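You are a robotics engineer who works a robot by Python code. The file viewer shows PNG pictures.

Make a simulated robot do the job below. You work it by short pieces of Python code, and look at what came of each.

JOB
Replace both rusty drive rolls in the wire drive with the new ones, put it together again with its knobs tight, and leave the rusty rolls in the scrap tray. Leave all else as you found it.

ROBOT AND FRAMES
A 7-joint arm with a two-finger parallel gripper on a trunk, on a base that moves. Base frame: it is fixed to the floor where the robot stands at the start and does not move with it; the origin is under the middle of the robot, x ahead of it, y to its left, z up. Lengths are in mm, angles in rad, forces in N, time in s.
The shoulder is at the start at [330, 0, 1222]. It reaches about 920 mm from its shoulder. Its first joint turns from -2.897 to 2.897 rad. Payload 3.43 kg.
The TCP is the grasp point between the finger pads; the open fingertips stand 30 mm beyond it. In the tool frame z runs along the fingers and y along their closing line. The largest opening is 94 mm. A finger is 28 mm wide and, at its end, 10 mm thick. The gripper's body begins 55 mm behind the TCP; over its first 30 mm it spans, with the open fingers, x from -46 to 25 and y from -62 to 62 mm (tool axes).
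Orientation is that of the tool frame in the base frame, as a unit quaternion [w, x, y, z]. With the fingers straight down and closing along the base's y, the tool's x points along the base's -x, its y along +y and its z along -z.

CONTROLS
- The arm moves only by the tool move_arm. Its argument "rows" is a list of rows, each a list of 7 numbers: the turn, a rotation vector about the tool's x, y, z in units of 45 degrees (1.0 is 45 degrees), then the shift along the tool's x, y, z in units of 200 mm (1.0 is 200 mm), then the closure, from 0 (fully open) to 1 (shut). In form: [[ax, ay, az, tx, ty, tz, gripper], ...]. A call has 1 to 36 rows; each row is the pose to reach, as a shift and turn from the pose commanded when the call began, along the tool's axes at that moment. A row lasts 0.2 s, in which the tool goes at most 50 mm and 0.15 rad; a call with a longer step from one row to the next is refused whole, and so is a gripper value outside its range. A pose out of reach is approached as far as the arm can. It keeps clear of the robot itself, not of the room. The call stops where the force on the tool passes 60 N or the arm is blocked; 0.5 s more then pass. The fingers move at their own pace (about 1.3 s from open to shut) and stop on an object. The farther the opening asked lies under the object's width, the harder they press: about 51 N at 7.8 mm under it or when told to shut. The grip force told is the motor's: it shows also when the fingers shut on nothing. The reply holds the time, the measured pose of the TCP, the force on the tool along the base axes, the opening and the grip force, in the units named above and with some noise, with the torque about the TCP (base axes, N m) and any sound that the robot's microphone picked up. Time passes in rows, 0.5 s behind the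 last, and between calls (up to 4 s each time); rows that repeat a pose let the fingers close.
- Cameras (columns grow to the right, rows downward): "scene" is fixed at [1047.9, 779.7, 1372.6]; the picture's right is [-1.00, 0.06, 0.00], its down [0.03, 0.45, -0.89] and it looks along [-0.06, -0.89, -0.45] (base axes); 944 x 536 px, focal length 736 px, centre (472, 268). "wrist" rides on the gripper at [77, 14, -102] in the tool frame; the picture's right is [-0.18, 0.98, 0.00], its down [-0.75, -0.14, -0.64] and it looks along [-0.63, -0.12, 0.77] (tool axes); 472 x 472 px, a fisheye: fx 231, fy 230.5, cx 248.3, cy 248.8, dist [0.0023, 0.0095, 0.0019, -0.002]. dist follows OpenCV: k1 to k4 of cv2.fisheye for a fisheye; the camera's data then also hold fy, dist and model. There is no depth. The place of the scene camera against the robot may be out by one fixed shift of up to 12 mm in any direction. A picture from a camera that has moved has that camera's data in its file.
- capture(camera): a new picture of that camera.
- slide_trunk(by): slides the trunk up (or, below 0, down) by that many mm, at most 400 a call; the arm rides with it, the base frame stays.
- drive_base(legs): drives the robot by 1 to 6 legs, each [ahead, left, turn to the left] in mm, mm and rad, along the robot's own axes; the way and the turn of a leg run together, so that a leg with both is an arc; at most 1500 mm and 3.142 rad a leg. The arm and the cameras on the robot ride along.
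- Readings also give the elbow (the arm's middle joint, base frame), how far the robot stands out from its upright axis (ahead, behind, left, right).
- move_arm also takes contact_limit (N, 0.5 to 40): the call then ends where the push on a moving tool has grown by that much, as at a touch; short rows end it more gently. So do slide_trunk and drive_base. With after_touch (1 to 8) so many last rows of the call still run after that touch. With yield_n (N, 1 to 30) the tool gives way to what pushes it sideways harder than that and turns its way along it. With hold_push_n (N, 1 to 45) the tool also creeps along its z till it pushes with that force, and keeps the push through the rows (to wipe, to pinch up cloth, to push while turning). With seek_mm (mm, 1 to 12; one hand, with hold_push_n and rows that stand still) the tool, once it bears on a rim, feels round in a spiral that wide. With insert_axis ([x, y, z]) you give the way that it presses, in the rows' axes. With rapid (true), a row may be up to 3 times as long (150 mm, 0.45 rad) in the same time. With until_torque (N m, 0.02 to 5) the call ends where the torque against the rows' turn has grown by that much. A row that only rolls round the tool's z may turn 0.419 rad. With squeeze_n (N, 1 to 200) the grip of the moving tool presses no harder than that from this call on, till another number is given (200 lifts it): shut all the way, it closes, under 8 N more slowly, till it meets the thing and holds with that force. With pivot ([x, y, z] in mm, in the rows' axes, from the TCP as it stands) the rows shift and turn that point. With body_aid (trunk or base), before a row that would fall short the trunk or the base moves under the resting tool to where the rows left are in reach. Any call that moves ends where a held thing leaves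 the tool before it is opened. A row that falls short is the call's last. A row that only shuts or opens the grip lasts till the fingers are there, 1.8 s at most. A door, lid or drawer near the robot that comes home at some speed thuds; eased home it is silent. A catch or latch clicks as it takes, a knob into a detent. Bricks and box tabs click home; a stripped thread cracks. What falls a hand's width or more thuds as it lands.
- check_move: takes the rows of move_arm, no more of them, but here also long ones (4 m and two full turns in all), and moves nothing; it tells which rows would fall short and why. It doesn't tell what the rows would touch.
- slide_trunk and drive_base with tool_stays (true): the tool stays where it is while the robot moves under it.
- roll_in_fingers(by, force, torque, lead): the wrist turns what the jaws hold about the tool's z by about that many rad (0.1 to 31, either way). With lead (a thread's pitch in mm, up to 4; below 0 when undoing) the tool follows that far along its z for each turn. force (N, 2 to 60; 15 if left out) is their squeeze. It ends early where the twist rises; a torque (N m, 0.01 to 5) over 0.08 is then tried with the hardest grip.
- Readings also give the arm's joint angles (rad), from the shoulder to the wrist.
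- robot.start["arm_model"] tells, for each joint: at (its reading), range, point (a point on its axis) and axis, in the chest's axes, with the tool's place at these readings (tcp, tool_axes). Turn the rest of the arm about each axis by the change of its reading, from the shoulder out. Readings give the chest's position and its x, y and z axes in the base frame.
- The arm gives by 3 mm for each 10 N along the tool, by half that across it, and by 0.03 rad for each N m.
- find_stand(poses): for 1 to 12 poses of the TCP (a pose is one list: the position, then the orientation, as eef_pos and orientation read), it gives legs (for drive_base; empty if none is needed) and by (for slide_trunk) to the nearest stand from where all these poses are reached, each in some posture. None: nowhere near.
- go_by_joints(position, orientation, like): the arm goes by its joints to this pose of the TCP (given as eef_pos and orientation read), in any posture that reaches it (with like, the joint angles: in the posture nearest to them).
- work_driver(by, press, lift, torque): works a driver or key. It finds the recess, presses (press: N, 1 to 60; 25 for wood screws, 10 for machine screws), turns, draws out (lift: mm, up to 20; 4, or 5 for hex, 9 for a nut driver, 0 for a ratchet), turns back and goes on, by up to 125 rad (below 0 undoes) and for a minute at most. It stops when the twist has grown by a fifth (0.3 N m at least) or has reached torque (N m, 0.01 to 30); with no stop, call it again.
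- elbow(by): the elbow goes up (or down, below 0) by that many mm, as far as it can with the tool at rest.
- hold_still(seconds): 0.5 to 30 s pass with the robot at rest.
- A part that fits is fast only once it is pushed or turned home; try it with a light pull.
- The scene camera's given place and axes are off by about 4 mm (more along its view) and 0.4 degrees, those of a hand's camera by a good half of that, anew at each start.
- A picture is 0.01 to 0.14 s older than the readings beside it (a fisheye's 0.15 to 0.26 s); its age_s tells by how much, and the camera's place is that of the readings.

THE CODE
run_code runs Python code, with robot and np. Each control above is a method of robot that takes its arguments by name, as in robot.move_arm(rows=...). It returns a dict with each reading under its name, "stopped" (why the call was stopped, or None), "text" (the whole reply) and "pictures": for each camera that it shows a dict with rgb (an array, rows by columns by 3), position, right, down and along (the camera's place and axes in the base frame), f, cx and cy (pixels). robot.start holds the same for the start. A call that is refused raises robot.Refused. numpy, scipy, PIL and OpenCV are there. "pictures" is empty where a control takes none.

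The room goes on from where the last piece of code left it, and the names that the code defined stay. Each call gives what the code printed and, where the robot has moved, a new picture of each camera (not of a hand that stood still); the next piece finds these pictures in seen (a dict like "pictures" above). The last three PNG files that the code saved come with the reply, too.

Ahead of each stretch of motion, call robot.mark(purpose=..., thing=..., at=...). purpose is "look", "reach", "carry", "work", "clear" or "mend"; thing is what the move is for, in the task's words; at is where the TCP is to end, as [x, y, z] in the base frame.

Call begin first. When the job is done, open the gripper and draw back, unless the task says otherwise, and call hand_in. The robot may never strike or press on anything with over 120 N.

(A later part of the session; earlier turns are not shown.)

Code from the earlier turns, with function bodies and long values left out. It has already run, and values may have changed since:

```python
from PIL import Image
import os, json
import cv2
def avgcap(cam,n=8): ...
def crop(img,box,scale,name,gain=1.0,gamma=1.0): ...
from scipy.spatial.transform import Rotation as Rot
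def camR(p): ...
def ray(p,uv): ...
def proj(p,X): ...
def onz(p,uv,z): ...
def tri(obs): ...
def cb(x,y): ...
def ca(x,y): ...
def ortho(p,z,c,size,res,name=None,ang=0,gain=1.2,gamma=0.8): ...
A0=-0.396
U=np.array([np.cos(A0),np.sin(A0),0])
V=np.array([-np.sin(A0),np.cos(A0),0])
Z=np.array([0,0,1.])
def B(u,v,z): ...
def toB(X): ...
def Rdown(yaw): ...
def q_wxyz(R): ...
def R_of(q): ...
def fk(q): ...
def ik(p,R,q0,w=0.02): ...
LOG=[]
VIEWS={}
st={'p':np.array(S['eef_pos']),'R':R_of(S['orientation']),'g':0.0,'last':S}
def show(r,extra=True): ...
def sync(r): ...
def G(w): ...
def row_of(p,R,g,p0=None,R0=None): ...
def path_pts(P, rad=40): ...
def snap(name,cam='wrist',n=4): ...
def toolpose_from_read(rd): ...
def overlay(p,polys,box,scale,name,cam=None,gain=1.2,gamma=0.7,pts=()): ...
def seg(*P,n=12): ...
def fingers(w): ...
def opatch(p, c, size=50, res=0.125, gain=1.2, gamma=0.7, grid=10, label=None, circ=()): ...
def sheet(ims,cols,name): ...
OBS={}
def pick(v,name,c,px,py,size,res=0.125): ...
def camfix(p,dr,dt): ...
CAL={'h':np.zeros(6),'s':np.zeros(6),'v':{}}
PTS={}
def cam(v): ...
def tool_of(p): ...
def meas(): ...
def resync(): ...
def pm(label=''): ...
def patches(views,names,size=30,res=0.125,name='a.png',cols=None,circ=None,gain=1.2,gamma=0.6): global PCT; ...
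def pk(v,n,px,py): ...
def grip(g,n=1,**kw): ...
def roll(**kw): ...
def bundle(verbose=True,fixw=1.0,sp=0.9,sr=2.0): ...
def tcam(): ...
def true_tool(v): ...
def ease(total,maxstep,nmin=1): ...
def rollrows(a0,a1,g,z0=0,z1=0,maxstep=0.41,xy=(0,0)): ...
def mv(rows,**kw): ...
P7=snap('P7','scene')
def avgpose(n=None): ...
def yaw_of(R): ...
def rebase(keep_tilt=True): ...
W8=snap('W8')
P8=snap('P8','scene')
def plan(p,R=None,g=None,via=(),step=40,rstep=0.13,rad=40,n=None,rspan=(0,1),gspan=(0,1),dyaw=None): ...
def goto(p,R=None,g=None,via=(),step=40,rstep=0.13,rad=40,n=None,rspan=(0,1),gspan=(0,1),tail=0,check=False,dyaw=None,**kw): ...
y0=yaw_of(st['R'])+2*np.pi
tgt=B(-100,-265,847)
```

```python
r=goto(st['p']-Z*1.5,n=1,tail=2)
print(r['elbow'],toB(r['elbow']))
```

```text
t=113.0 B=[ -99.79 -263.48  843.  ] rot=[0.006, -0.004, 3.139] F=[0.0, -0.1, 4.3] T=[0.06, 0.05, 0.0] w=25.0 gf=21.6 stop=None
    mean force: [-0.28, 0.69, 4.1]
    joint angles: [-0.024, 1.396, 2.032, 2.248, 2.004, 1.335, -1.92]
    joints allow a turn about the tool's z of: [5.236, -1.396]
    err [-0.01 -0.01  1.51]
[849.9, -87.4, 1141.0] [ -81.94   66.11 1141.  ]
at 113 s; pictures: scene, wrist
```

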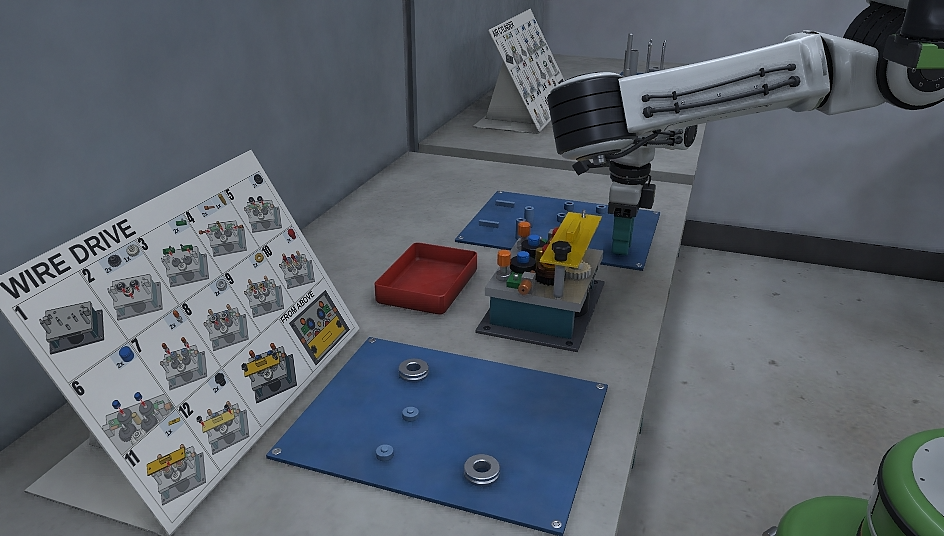

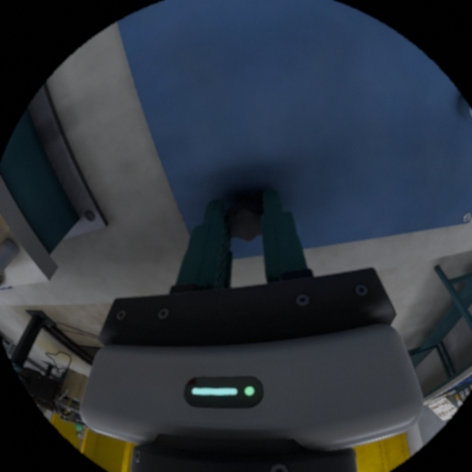

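```python
PARK={'kR':(avgpose()[0].copy(),np.pi)}
def release(w,up=0.0,**kw):
    rows=[[0,0,0,0,0,-up/200,st['g']],[0,0,0,0,0,-up/200,G(w)]] if up else [[0,0,0,0,0,0,G(w)]]
    return mv(rows,**kw)
robot.mark(purpose='clear',thing='right black knob',at=st['p'].tolist())
r=release(38,up=1.0)
W10=snap('W10')
tgt=B(-52.8,44.9,963.5)
robot.mark(purpose='reach',thing='left black knob',at=tgt.tolist())
p0=toB(st['p'])
r=goto(tgt,dyaw=-2*np.pi/3,via=[B(p0[0],p0[1],1012),B(-52.8,44.9,1012)],rad=55,rspan=(0.08,0.9),tail=1)
W11=snap('W11'); crop(W11['rgb'],(170,130,340,300),6,'a.png',1.2,0.6)
```

```text
t=113.9 B=[-100.08 -262.52  842.2 ] rot=[-0.001, -0.003, 3.141] F=[0.2, -0.3, -0.8] T=[-0.02, 0.0, -0.02] w=38.4 gf=0.2 stop=None
    joint angles: [-0.023, 1.395, 2.037, 2.248, 2.007, 1.337, -1.923]
    joints allow a turn about the tool's z of: [5.236, -1.396]
t=119.1 B=[-55.65  45.23 965.8 ] rot=[0.002, -0.002, 1.053] F=[0.0, 0.0, 0.4] T=[-0.01, -0.03, 0.01] w=38.4 gf=0.0 stop=None
    joint angles: [-0.904, 1.449, 1.672, 2.403, 1.728, 1.595, 0.981]
    joints allow a turn about the tool's z of: [0.698, -4.014]
    err [-2.54  0.63  2.64]
at 119 s; pictures: scene, wrist, a.png
```

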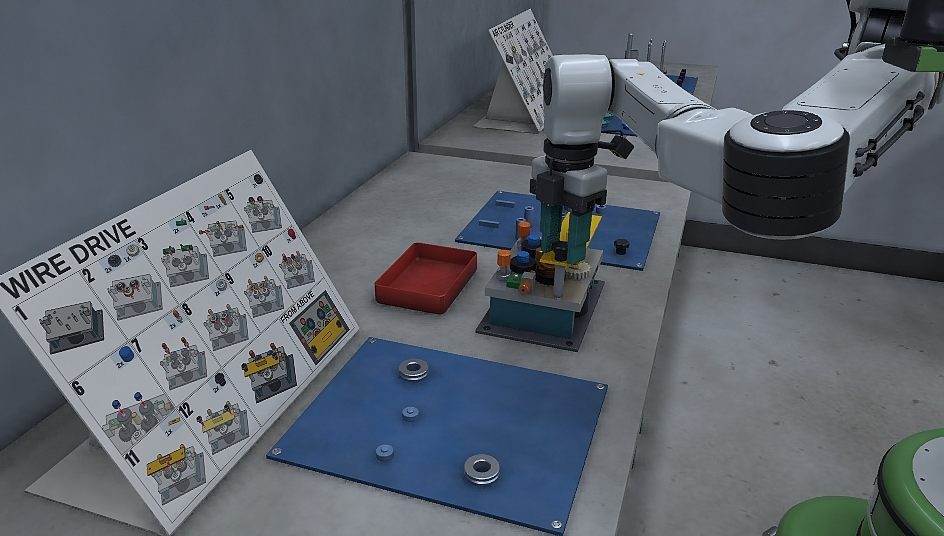

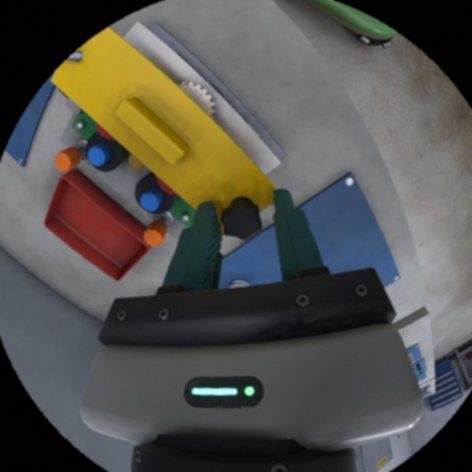

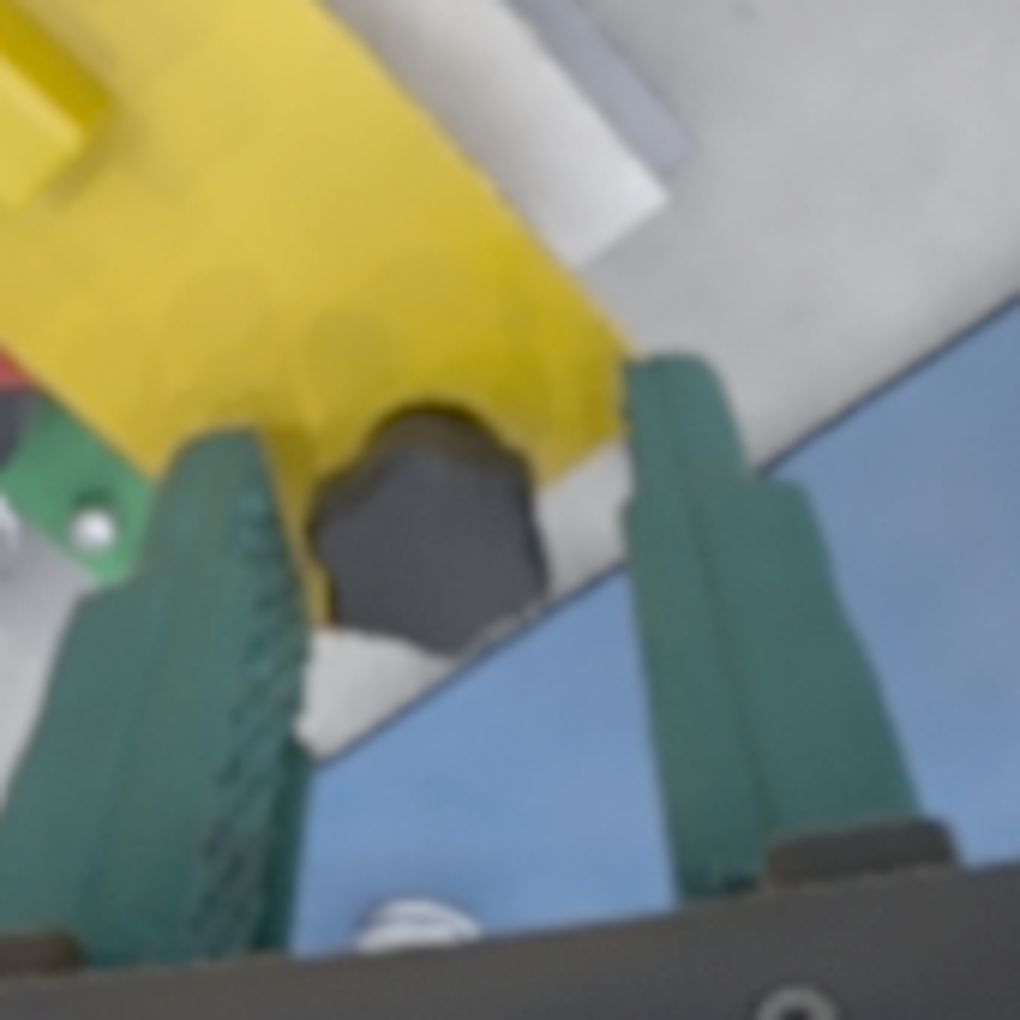

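```python
def vcam(v):
    # calibrated camera; for views not in the fit, place = mean of both readings
    p=VIEWS[v]
    if v in CAL['v'] or p.get('model')!='fisheye': return cam(v)
    tp,tR=tool_of(p); d=np.array(p['read']['eef_pos'])-tp
    q=dict(p)
    if np.linalg.norm(d)<5: q['position']=np.array(p['position'])+d/2
    return camfix(q,CAL['h'][:3]/1000,CAL['h'][3:])
def vtool(v):
    c=vcam(v); t=tcam(); R=Rot.from_matrix(camR(c)@camR(t).T); return c['position']-R.apply(t['position']),R
def axis_at(v,z):
    p,R=vtool(v); d=R.apply([0,0,1]); return toB(p+d*(z-p[2])/d[2])
def under(v,z,circ=(),size=40,res=0.05,name='a.png',gamma=0.5,gain=1.2):
    c=axis_at(v,z); print(v,'axis at',c,'TCP',toB(vtool(v)[0]))
    im=opatch(vcam(v),c,size,res,gain,gamma,grid=5,label=v,circ=circ)
    if name: Image.fromarray(im).save(name)
    return im
sheet([under('W3',948,(13.1,),36,0.06,None),under('W11',948,(13.1,),36,0.06,None),under('W10',827,(13.1,),36,0.06,None,gain=2.5)],3,'a.png')
```

```text
W3 axis at [ -50.45 -115.85  948.  ] TCP [ -50.52 -115.82  963.24]
W11 axis at [-55.36  45.57 948.  ] TCP [-55.34  45.53 966.14]
W10 axis at [-100.43 -262.96  827.  ] TCP [-100.4  -263.02  841.91]
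at 119 s; pictures: a.png
```

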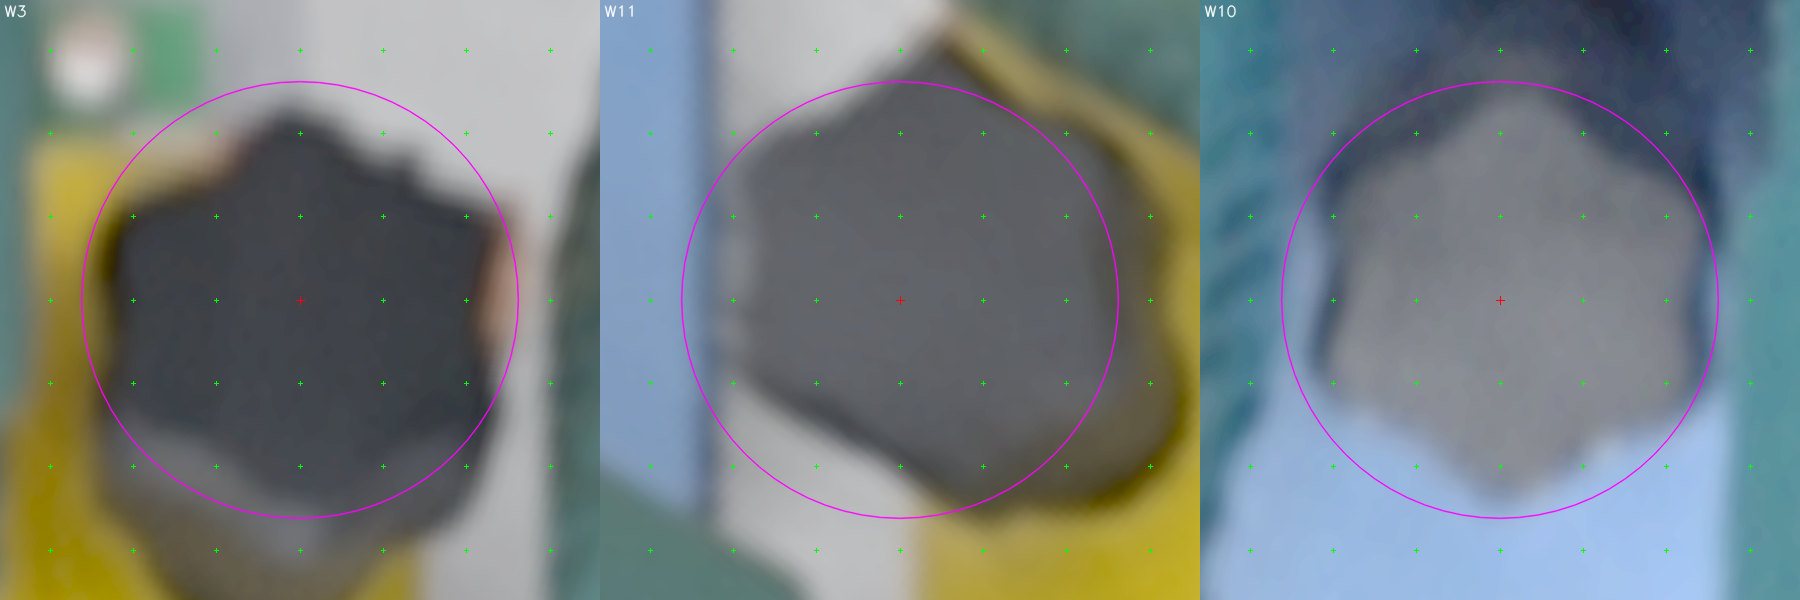

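```python
def refine(v=None,wp=1.0,wr=0.6):
    p,R=(vtool(v) if v else avgpose())
    st['p']=st['p']+wp*(p-st['p']); st['R']=Rot.from_rotvec(wr*(R*st['R'].inv()).as_rotvec())*st['R']
st['R']=Rot.from_rotvec([0.004,0,0.005])*st['R']; st['p']=vtool('W11')[0]
tgt=B(-53.2,44.0,963.5)
robot.mark(purpose='reach',thing='left black knob',at=tgt.tolist())
r=goto(tgt,Rdown(np.pi/3),G(33),n=2)
robot.mark(purpose='work',thing='left black knob',at=(tgt+Z*9).tolist())
r=roll(by=-31,force=30,torque=1.0,lead=-1.0); pm()
W12=snap('W12'); P12=snap('P12','scene'); crop(P12['rgb'],(520,200,610,290),9,'b.png',1.2,0.7)
```

```text
t=120.3 B=[-51.04  43.26 963.3 ] rot=[0.001, -0.005, 1.043] F=[0.0, 0.3, 0.0] T=[0.0, -0.01, -0.02] w=33.2 gf=0.1 stop=None
    joint angles: [-0.89, 1.447, 1.677, 2.393, 1.733, 1.593, 0.984]
    joints allow a turn about the tool's z of: [0.698, -4.014]
    err [ 1.31 -0.55 -0.62]
t=194.4 B=[-51.63  45.72 965.  ] rot=[-0.011, -0.011, -1.581] F=[0.1, -0.1, -0.2] T=[0.03, 0.03, 0.0] w=38.8 gf=0.0 stop=None
    mean force: [-0.42, -0.16, 0.46]
    joint angles: [-0.881, 1.04, 1.45, 2.389, 1.874, 2.012, -2.571]
    fingers rolled: -16.232
    strokes: 6
   cam-based TCP  [-52.15  42.82 964.44] [-0.0112, -0.011, -1.5823]
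at 194 s; pictures: scene, wrist, b.png
```

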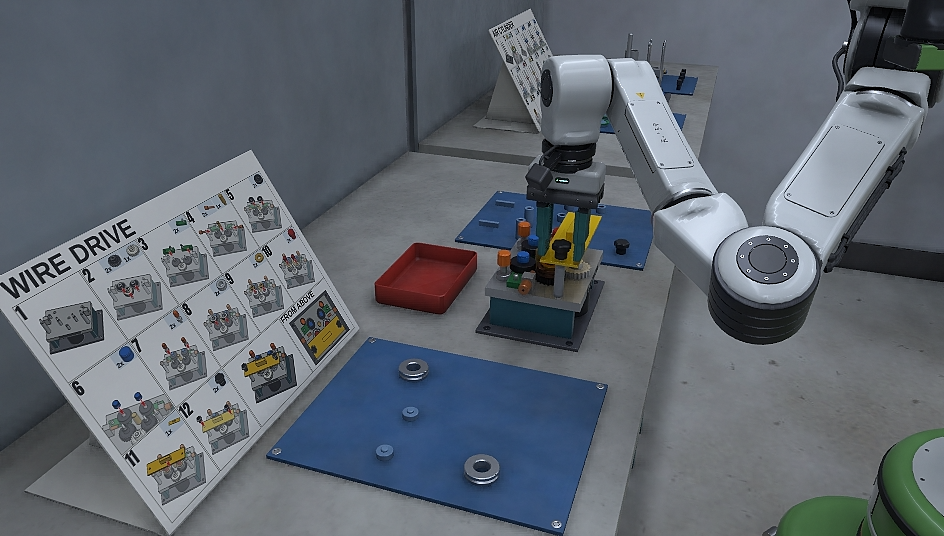

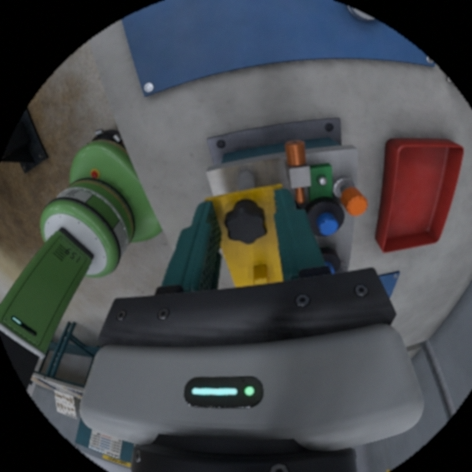

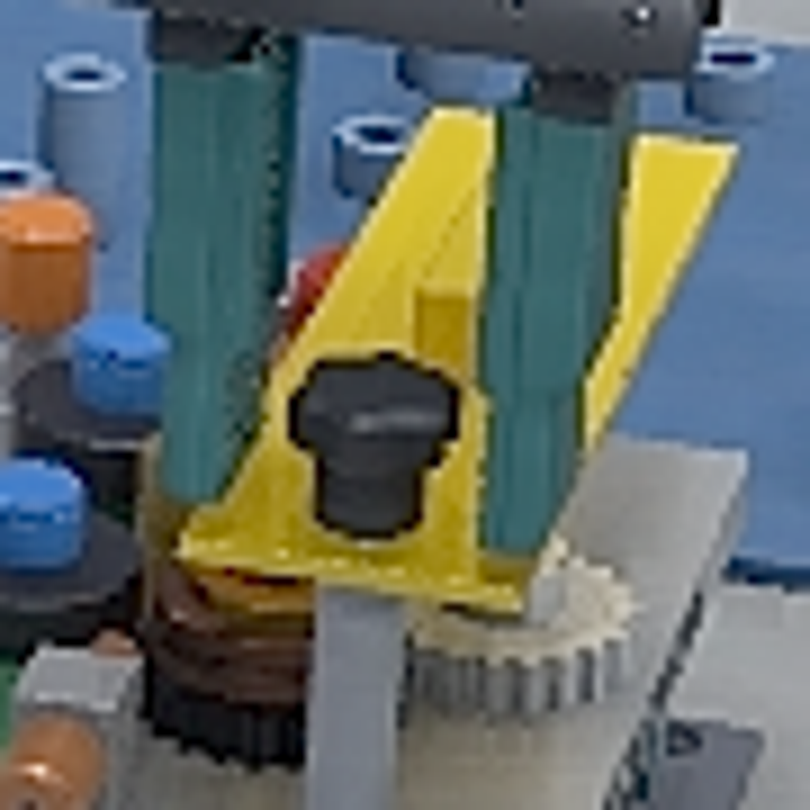

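```python
print(toB(r['elbow']))
robot.mark(purpose='work',thing='left black knob',at=B(-53,44,966).tolist())
r=robot.elbow(by=130); st['last']=r; show(r); print(toB(r['elbow'])); pm()
W13=snap('W13'); under('W13',950.6,(13.1,),36,0.06);
```

```text
[-296.37  246.13 1037.3 ]
t=195.8 B=[-51.62  45.18 965.4 ] rot=[-0.014, -0.011, -1.583] F=[-0.1, -0.1, -0.7] T=[0.01, -0.02, 0.0] w=38.8 gf=0.0 stop=None
    joint angles: [-0.904, 1.429, 1.658, 2.396, 1.73, 1.602, -2.66]
[-293.42  292.45 1159.9 ]
   cam-based TCP  [-52.13  42.31 964.86] [-0.0116, -0.0105, -1.5826]
W13 axis at [-51.81  43.56 950.6 ] TCP [-51.88  43.75 965.13]
at 196 s; pictures: scene, wrist, a.png
```

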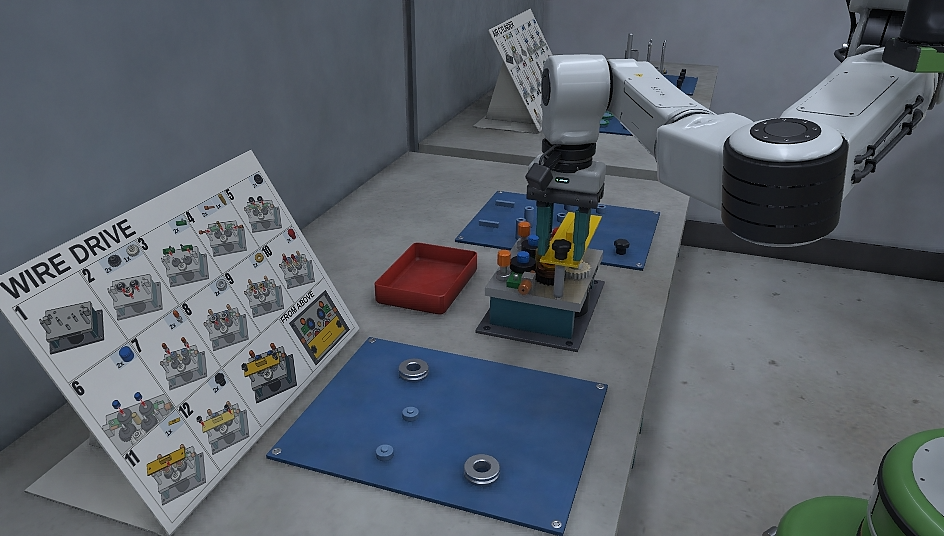

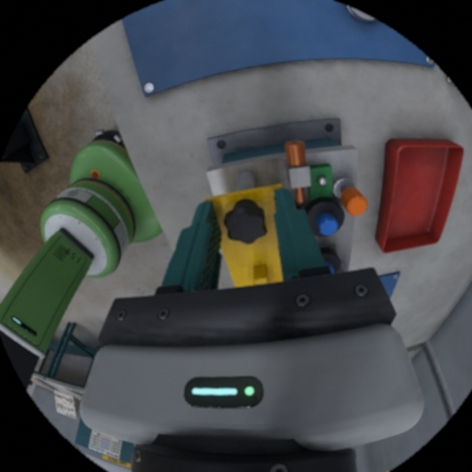

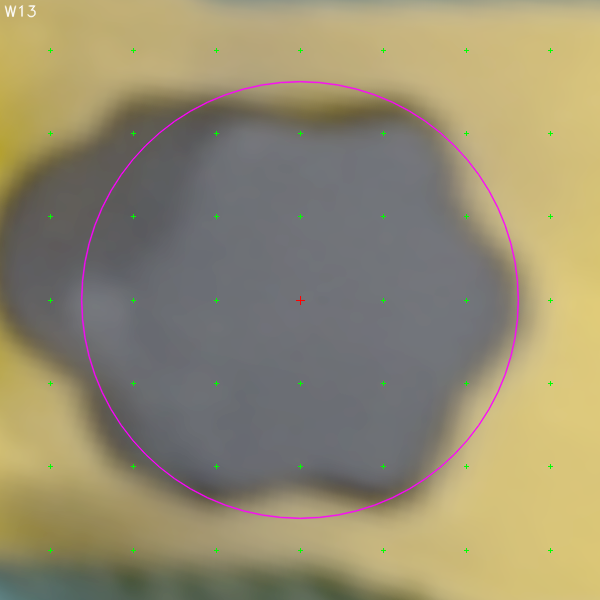

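```python
st['p'],st['R']=vtool('W13'); st['g']=G(38.8)
r=goto(B(-51.9,43.7,966),Rdown(yaw_of(st['R'])),G(35),n=1)
def meanF(r):
    for l in r['text'].split('\n'):
        if l.startswith('mean force'): return np.array(json.loads(l.split(':')[1]))
    return np.array(r['ft_force'])
def undo_stroke(back,turn,wopen,pitch=1.0,pull=1.3,dz0=0.0,sq=25):
    # open, swing back, grip; then turn with the thread's lead and a light pull
    rows=[]
    if st['g']>G(wopen)+0.02: rows.append([0,0,0,0,0,dz0/200,G(wopen)])
    if back: rows+=rollrows(0,back,G(wopen),dz0,dz0)
    rows.append((rows[-1][:6] if rows else [0]*6)+[1.0])
    r=mv(rows,squeeze_n=sq)
    rows=rollrows(0,-turn,1.0,0,-(pitch*turn/2/np.pi+pull)); rows+=[rows[-1]]*2
    r=mv(rows); return r
r=undo_stroke(5.236,5.236,35); pm(); print(toB(r['elbow']))
```

```text
t=196.6 B=[-52.13  45.62 967.2 ] rot=[0.003, 0.004, -1.581] F=[0.9, 0.1, -0.4] T=[0.01, -0.02, 0.03] w=35.0 gf=0.0 stop=None
    joint angles: [-0.895, 1.436, 1.658, 2.393, 1.726, 1.614, -2.667]
    joints allow a turn about the tool's z of: [0.698, -0.349]
    err [0.09 0.66 1.17]
t=201.1 B=[-52.07  45.21 966.6 ] rot=[-0.002, 0.0, -0.533] F=[-0.2, -0.3, -0.2] T=[0.01, -0.01, -0.02] w=25.2 gf=21.8 stop=None
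    joint angles: [-0.897, 1.457, 1.681, 2.395, 1.728, 1.576, 2.564]
    joints allow a turn about the tool's z of: [0.349, -5.585]
t=204.6 B=[-52.68  44.09 966.4 ] rot=[-0.0, -0.002, -1.578] F=[-1.1, 0.1, -1.6] T=[0.01, -0.03, -0.01] w=25.2 gf=21.1 stop=None
    mean force: [-0.26, -0.64, -1.39]
    joint angles: [-0.901, 1.363, 1.632, 2.393, 1.758, 1.681, -2.662]
    joints allow a turn about the tool's z of: [1.92, -0.349]
   cam-based TCP  [-51.51  44.1  966.88] [0.0001, 0.0014, -1.5755]
[-292.04  290.21 1142.2 ]
at 205 s; pictures: scene, wrist
```

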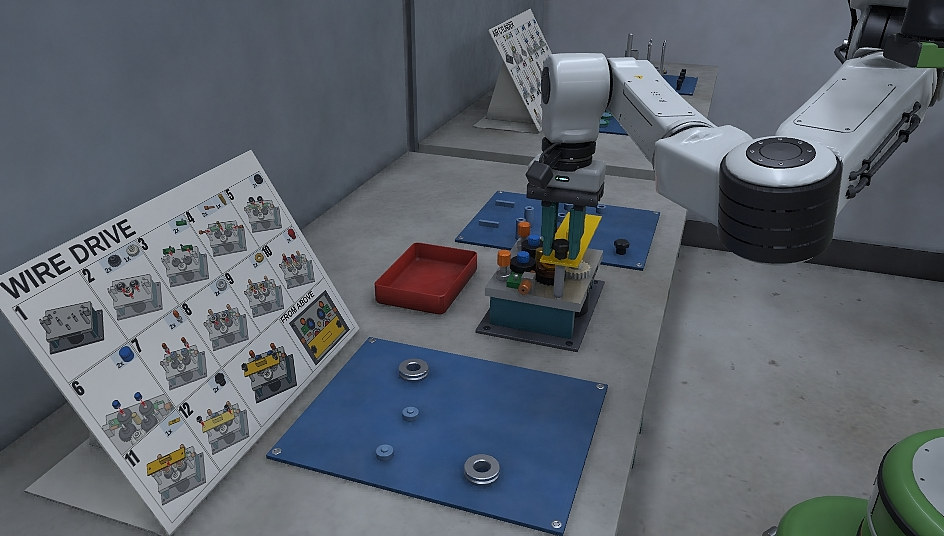

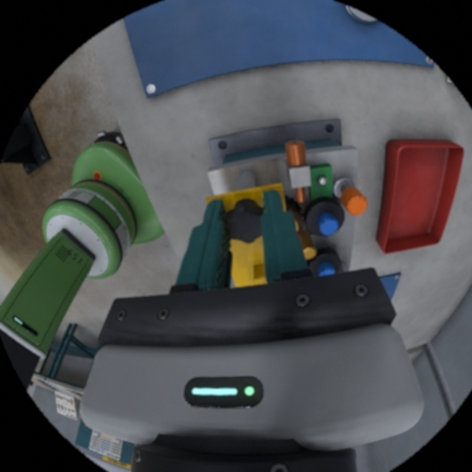

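```python
r=undo_stroke(5.236,5.236,35,pull=3.0,dz0=1.0); pm(); print(toB(r['elbow']))
```

```text
t=209.8 B=[-53.08  44.25 966.5 ] rot=[-0.002, -0.002, -0.53] F=[-0.8, 0.1, 1.5] T=[0.0, -0.01, 0.0] w=25.3 gf=24.7 stop=None
    joint angles: [-0.897, 1.456, 1.672, 2.396, 1.723, 1.585, 2.564]
    joints allow a turn about the tool's z of: [0.349, -5.585]
t=213.4 B=[-53.89  44.13 971.8 ] rot=[0.008, -0.004, -1.572] F=[1.9, -0.4, 0.2] T=[-0.05, -0.07, -0.04] w=25.2 gf=24.2 stop=None
    mean force: [0.08, -0.13, 0.42]
    joint angles: [-0.901, 1.377, 1.623, 2.405, 1.749, 1.681, -2.67]
    joints allow a turn about the tool's z of: [1.745, -0.349]
   cam-based TCP  [-54.56  44.12 972.22] [0.0062, -0.0032, -1.5755]
[-294.88  288.7  1145.6 ]
at 213 s; pictures: scene, wrist
```

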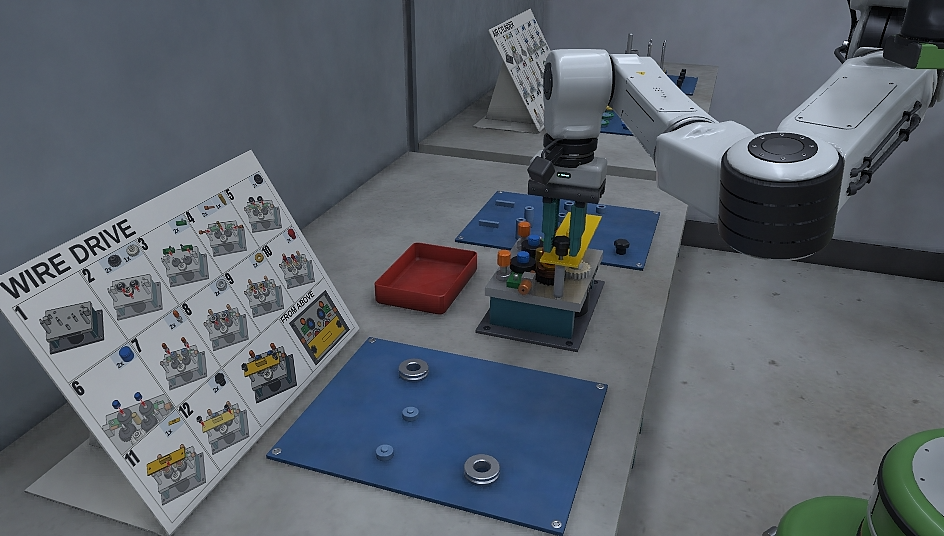

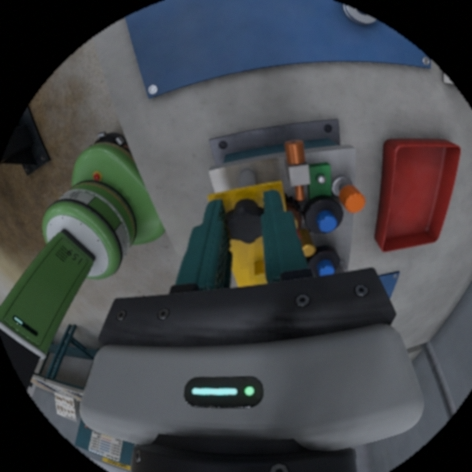

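```python
refine(wr=0.5)
y0=yaw_of(st['R'])%(2*np.pi); p0=toB(st['p'])
robot.mark(purpose='carry',thing='left black knob',at=B(-100,200,842).tolist())
r=goto(B(-100,200,849),dyaw=np.pi-y0,via=[B(p0[0],p0[1],1005),B(-100,200,1005)],rad=70,rspan=(0.08,0.9))
r=goto(B(-100,200,836),step=4,contact_limit=3)
W14=snap('W14')
```

```text
t=217.0 B=[-97.87 200.9  847.1 ] rot=[-0.001, -0.006, -3.136] F=[-0.2, -0.2, 0.0] T=[0.01, 0.02, 0.02] w=25.2 gf=24.1 stop=None
    joint angles: [-1.257, 1.3, 1.925, 2.183, 1.997, 1.447, -0.611]
    joints allow a turn about the tool's z of: [1.222, -2.618]
    err [ 1.35  1.24 -1.04]
t=218.5 B=[-96.94 202.58 841.4 ] rot=[-0.001, -0.006, -3.136] F=[0.9, -0.2, 1.2] T=[0.01, 0.0, 0.01] w=25.2 gf=24.1 stop=stopped in row 5: the force on the tool changed by as much as was asked; the commanded pose now lies on the row's line, as far along as the tool got
    joint angles: [-1.257, 1.292, 1.941, 2.175, 2.011, 1.438, -0.611]
    joints allow a turn about the tool's z of: [1.222, -2.618]
    stopped in row 5: the force on the tool changed by as much as was asked; the commanded pose now lies on the row's line, as far along as the tool got
    err [2.06 1.34 5.46]
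at 218 s; pictures: scene, wrist
```

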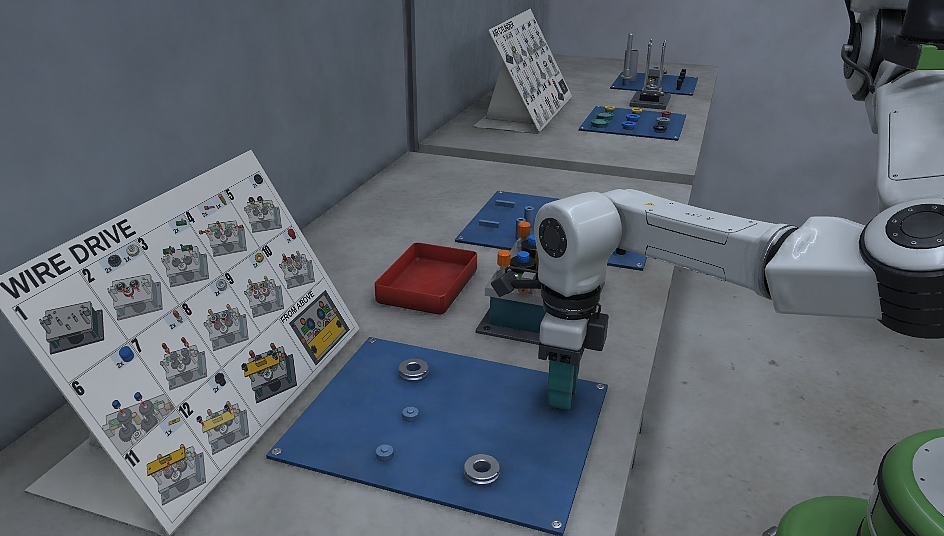

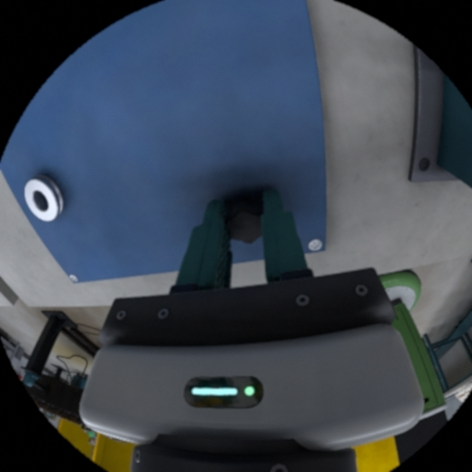

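```python
def patches(views,names,size=30,res=0.125,name='a.png',cols=None,circ=None,gain=1.2,gamma=0.6,keep=False):
    ims=[]; global PCT
    if not keep: PCT={}
    for v in views:
        for n in names:
            c=toB(PTS[n]); PCT[(v,n)]=(c,size,res,vcam(v))
            ims.append(opatch(vcam(v),c,size,res,gain,gamma,grid=5,label=v+' '+n,circ=(circ or CIRC).get(n,())))
    sheet(ims,cols or len(names),name)
CIRC={'orL':(9,),'orR':(9,),'blL':(8,),'blR':(8,),'br':(7,),'m2':(6,),'n1':(6,),'m1':(6,),'t1':(4,9),'t2':(4,9),'s1':(4.5,10),'s2':(4.5,10),'s3':(4.5,10),'roll1':(9,18),'roll2':(9,18)}
PTS['blR']=B(14.4,-67,901.3); PTS['br']=B(-4,-35,899)
patches(['W4','W5','W6','W7','W8','W11','W13'],['orR','orL','blR','blL','br','m2','n1','t2'],size=25,res=0.125,gain=1.0,gamma=0.8)
```

```text
at 218 s; pictures: a.png
```

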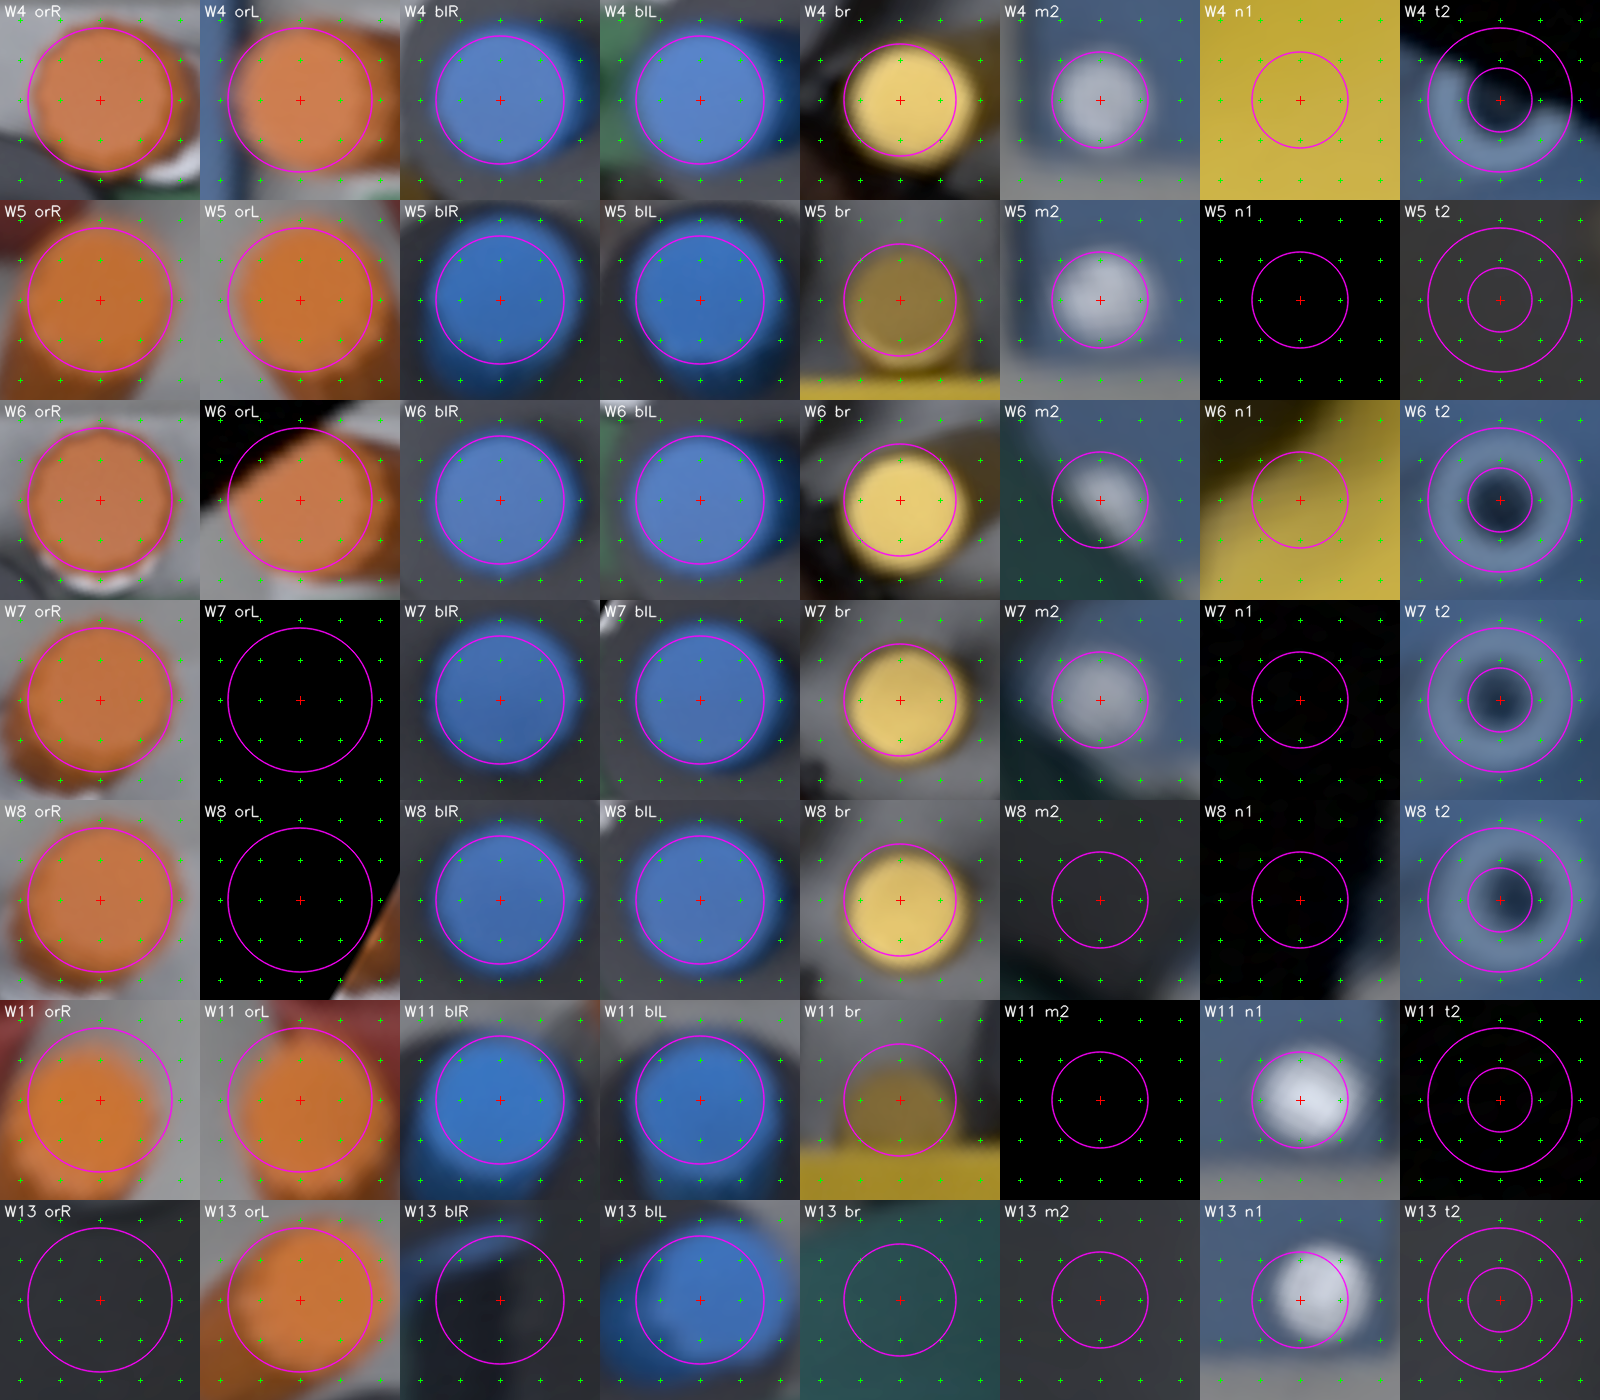

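```python
from scipy.ndimage import map_coordinates, gaussian_filter
from scipy.optimize import minimize
def rect(cm,c,size,res):
    n=int(size/res); a=(np.arange(n)-n/2+0.5)*res
    X=B(c[0],c[1],c[2])-a[:,None,None]*U-a[None,:,None]*V
    uv=proj(cm,X).astype(np.float32)-0.5
    return cv2.remap(cm['rgb'].astype(np.float32),uv[...,0],uv[...,1],cv2.INTER_CUBIC)
def fitcirc(cm,c,r,search=3.0,dr=0.6,arc=None,sat=None):
    res=0.2; size=2*(r+search+4); im=np.sqrt(np.clip(rect(cm,c,size,res),0,255))*16; n=im.shape[0]
    im=gaussian_filter(im,(1.5,1.5,0)); gy,gx=np.gradient(im,axis=(0,1))
    th=np.linspace(0,2*np.pi,72,endpoint=False) if arc is None else np.radians(np.linspace(arc[0],arc[1],60))
    ex,ey=-np.sin(th),-np.cos(th)   # th measured from +u towards +v
    def score(x):
        px=n/2-.5+(-x[1]+x[2]*ex)/res; py=n/2-.5+(-x[0]+x[2]*ey)/res
        g=np.stack([map_coordinates(gx[...,k],[py,px],order=1)*ex+map_coordinates(gy[...,k],[py,px],order=1)*ey for k in range(3)])
        return np.sqrt(np.sqrt((g**2).sum(0))+0.3).mean()
    best=max(((score((a,b,r)),a,b) for a in np.arange(-search,search+.01,0.5) for b in np.arange(-search,search+.01,0.5)))
    s=minimize(lambda x:-score(x)+0.02*((x[2]-r)/max(dr,1e-3))**2,[best[1],best[2],r],method='Nelder-Mead',options={'xatol':0.01,'fatol':1e-4,'initial_simplex':np.array([best[1],best[2],r])+np.vstack([np.zeros(3),np.eye(3)*0.3])})
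    return np.array([c[0]+s.x[0],c[1]+s.x[1],c[2]]),s.x[2],-s.fun
RAD={'orL':8.5,'orR':8.5,'blL':8.5,'blR':8.5,'br':7,'m2':5.5,'n1':5.5,'m1':5.5,'t1':3.8,'t2':3.8,'s1':4.3,'s2':4.3,'s3':4.3}
def auto(pairs,name='a.png',size=25,cols=8,store=True,search=3.0,res=0.125,dr=0.6):
    ims=[]
    for v,n in pairs:
        cm=vcam(v); c0=toB(PTS[n]); c,rr,sc_=fitcirc(cm,c0,RAD[n],search,dr)
        if store: OBS[(v,n)]=proj(cm,B(*c))
        ims.append(opatch(cm,c,size,res,1.1,0.7,grid=0,label=f'{v} {n} r{rr:.1f} {c[0]-c0[0]:+.1f} {c[1]-c0[1]:+.1f}',circ=(rr,)))
    sheet(ims,cols,name)
L={'W2':'orR orL blL br m2 n1 s1 s2 s3','W3':'orL m2 s1 s3 t1','W4':'orR orL blR blL br m2 s2','W5':'orR orL blR blL br m2','W6':'orR blR blL br t2 t1 s1 s2 s3','W7':'orR blR blL br t2 t1','W8':'orR blR blL br t2 t1 s2','W11':'orR orL blR blL n1','W13':'orL blL n1'}
auto([(v,n) for v in L for n in L[v].split()])
```

```text
at 218 s; pictures: a.png
```

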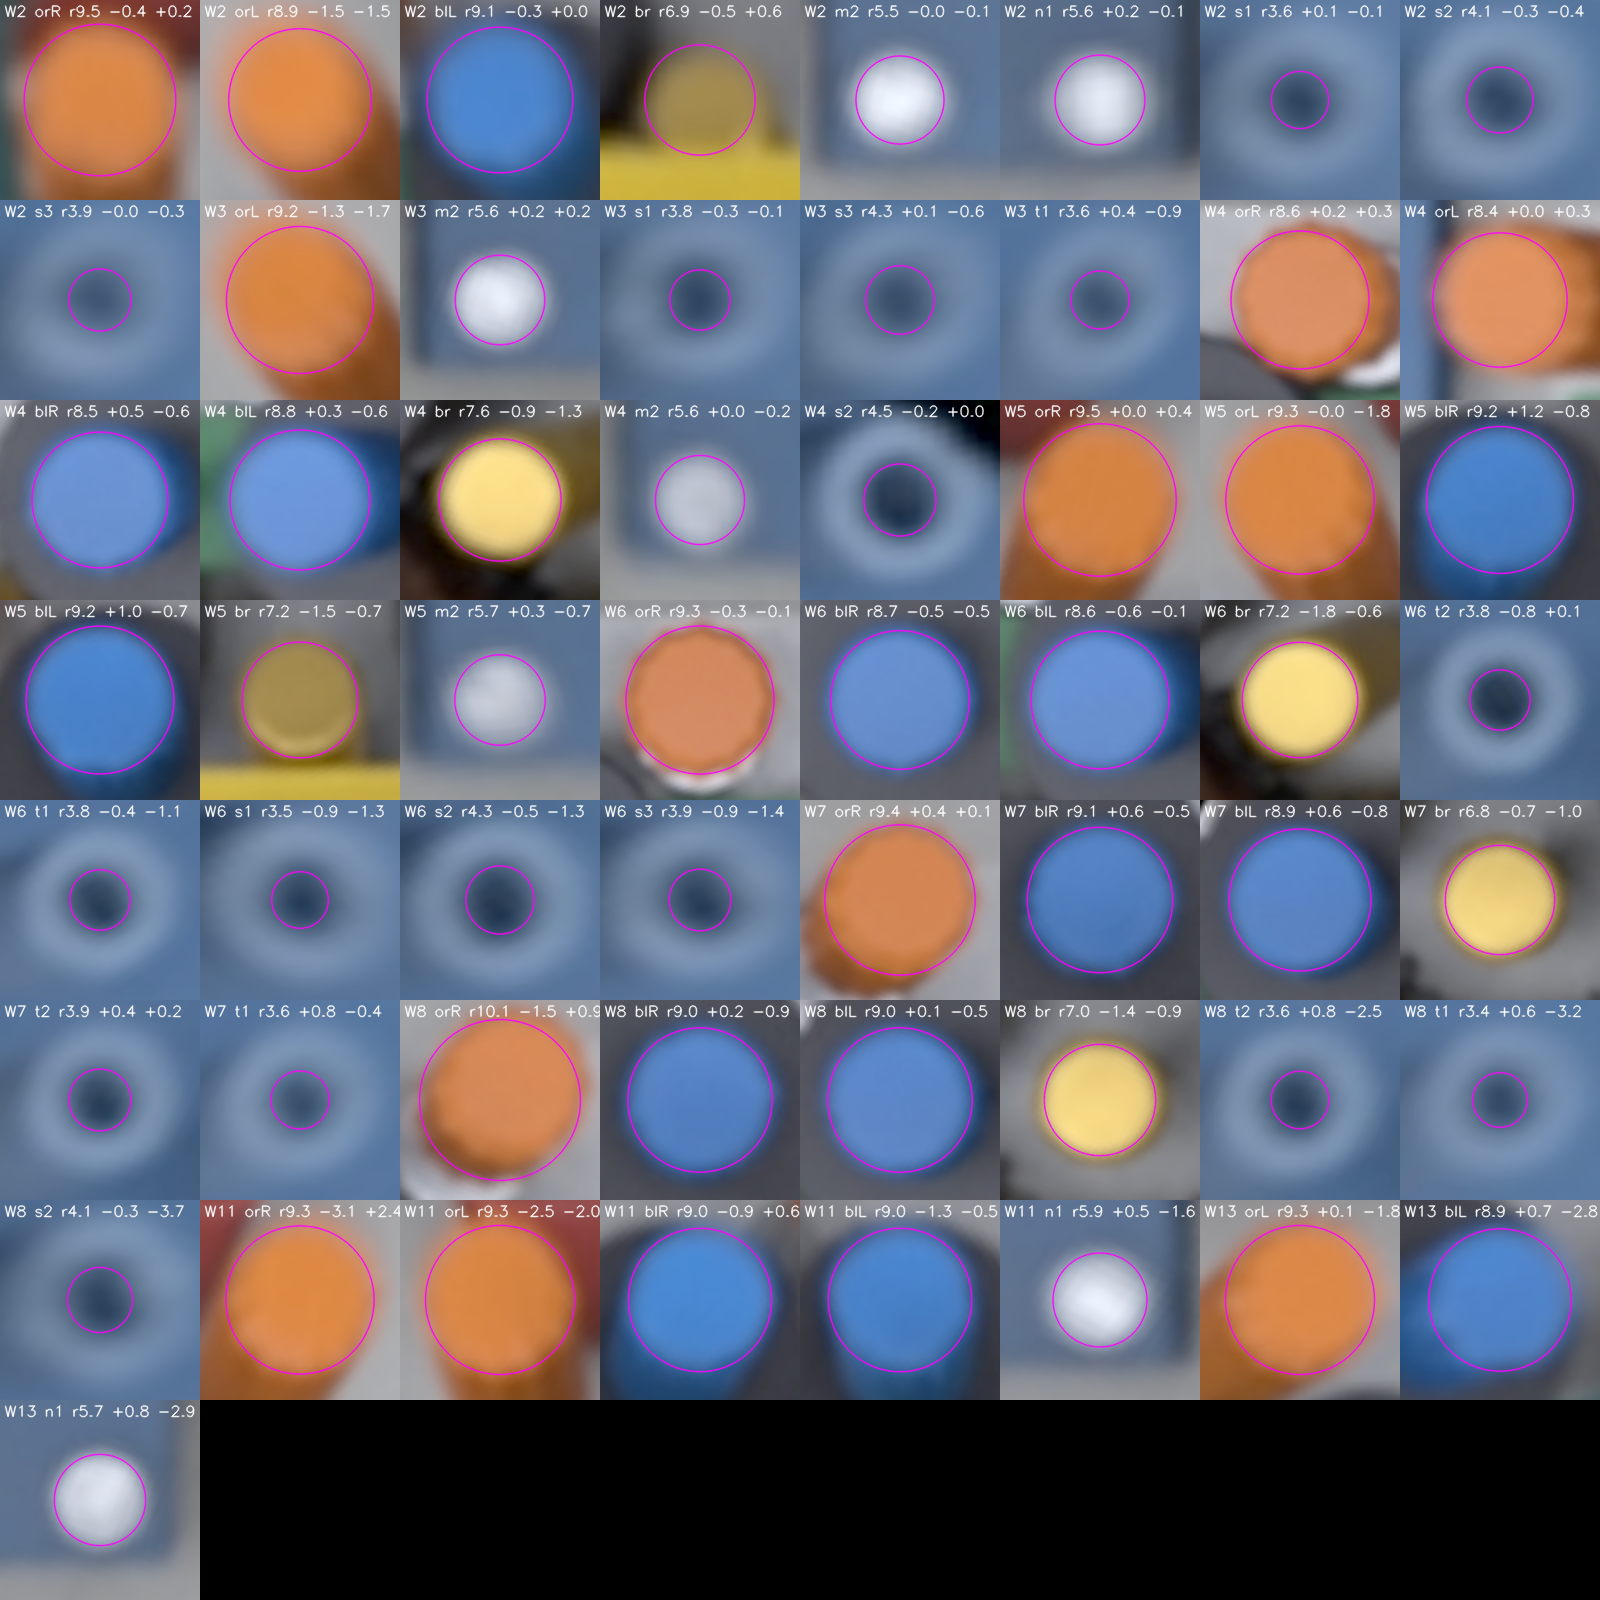

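```python
for k in [('W8','orR'),('W0','orR'),('P0','orR'),('P0','orL'),('P0','blL'),('W4','orR'),('W4','orL')]: OBS.pop(k,None)
bundle(verbose=['orR','orL','blR','blL','br','kR','kL','c1','c3','c4','m2','n1','t1','t2'])
ims=[opatch(vcam(v),(-52.5,-35.3,941),80,0.16,1.0,0.9,grid=10,label=v) for v in ('W2','W3','W4','W5','W6','W11')]
sheet(ims,3,'a.png')
```

```text
hand [ 0.96 -2.2  -0.6   2.01 -0.92 -1.68] [1.27 1.61 1.93 0.38 0.58 0.91] 
scene [ -0.65   0.82  -6.67  -2.5   -1.03 -17.67] cost 54.2 161
t1 [  88.49 -320.08  844.23] {'W0': [-0.1, 0.1], 'W1': [-0.0, 0.0], 'W2': [-0.2, 0.1], 'P0': [-0.1, -0.1], 'W3': [0.2, -0.0], 'W6': [-0.1, -0.0], 'W7': [-0.1, 0.1], 'W8': [0.0, 0.0]}
t2 [  88.35 -260.17  844.24] {'W0': [0.1, -0.4], 'W1': [0.1, 0.1], 'P0': [-0.3, -0.0], 'W4': [-0.0, 0.0], 'W6': [0.3, -0.0], 'W7': [0.1, 0.1], 'W8': [-0.2, -0.1]}
kR [ -52.63 -116.16  948.35] {'W2': [0.1, 0.2], 'W1': [0.3, 0.2], 'P0': [-0.1, 0.2], 'W3': [-0.2, -0.2]}
kL [-52.74  43.54 948.44] {'W2': [-0.1, 0.2], 'W1': [0.1, 0.0], 'P0': [-0.5, -0.4], 'W3': [0.1, -0.2]}
m2 [-137.09 -225.25  805.43] {'W0': [0.2, 0.1], 'W1': [-0.0, 0.0], 'W2': [0.0, 0.0], 'P0': [0.0, 0.4], 'W3': [-0.2, -0.0], 'W4': [-0.1, -0.0], 'W5': [0.1, 0.1]}
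n1 [-138.53  152.34  804.91] {'W1': [-0.1, 0.0], 'W2': [-0.0, -0.1], 'P0': [-0.0, -0.0], 'W11': [-0.0, 0.1], 'W13': [-0.1, -0.0]}
c1 [ -79.81 -128.6   926.87] {'W0': [-0.2, 0.4], 'W1': [0.1, 0.0], 'W2': [0.0, -0.3], 'P0': [0.4, 0.3], 'W3': [0.2, 0.1], 'W4': [0.3, -0.0]}
c3 [-25.01  57.78 926.75] {'W1': [-0.1, -0.2], 'W2': [0.4, 0.1], 'P0': [-0.5, -0.4], 'W4': [0.2, -0.1]}
c4 [-79.87  57.03 926.78] {'W1': [-0.3, -0.1], 'W2': [-0.0, -0.2], 'P0': [0.4, -0.1], 'W3': [0.0, 0.1], 'W4': [-0.2, -0.0]}
orR [ 37.98 -91.62 909.79] {'W2': [0.1, -0.3], 'W5': [-0.2, 0.2], 'W6': [-0.0, -0.1], 'W7': [-0.0, -0.2], 'W11': [-0.2, -0.0]}
orL [ 37.46  20.18 909.36] {'W2': [-0.0, 0.4], 'W3': [-0.1, 0.0], 'W5': [-0.1, -0.0], 'W11': [0.5, -0.0], 'W13': [0.0, 0.1]}
blL [ 14.32  -3.63 901.95] {'W2': [0.0, 0.4], 'W4': [-0.0, 0.0], 'W5': [-0.0, -0.2], 'W6': [0.1, 0.1], 'W7': [-0.0, 0.1], 'W8': [0.0, 0.1], 'W11': [-0.1, 0.2], 'W13': [-0.0, -0.2]}
blR [ 14.54 -67.7  901.75] {'W4': [-0.1, 0.1], 'W5': [-0.1, -0.2], 'W6': [-0.2, -0.1], 'W7': [0.3, 0.1], 'W8': [0.1, 0.0], 'W11': [-0.0, -0.1]}
br [ -5.34 -35.75 898.4 ] {'W2': [-0.7, -0.9], 'W4': [-0.1, -0.0], 'W5': [0.5, 0.2], 'W6': [0.1, 0.1], 'W7': [-0.2, -0.1], 'W8': [-0.1, -0.1]}
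W6 TCP [ -51.75 -115.88  964.18] [0.007, 0.0019, -2.6168] corr [0.4, 0.6, 0.5, 0.5, -1.1, -0.3]
W7 TCP [ -51.63 -116.87  972.46] [0.0046, 0.0027, -1.9148] corr [-0.9, -0.0, 0.1, -1.1, 0.2, -0.5]
W8 TCP [ -51.97 -117.27 1000.6 ] [0.0031, 0.0039, -1.9142] corr [1.1, -0.3, -1.2, -0.3, -1.4, 1.0]
at 218 s; pictures: a.png
```

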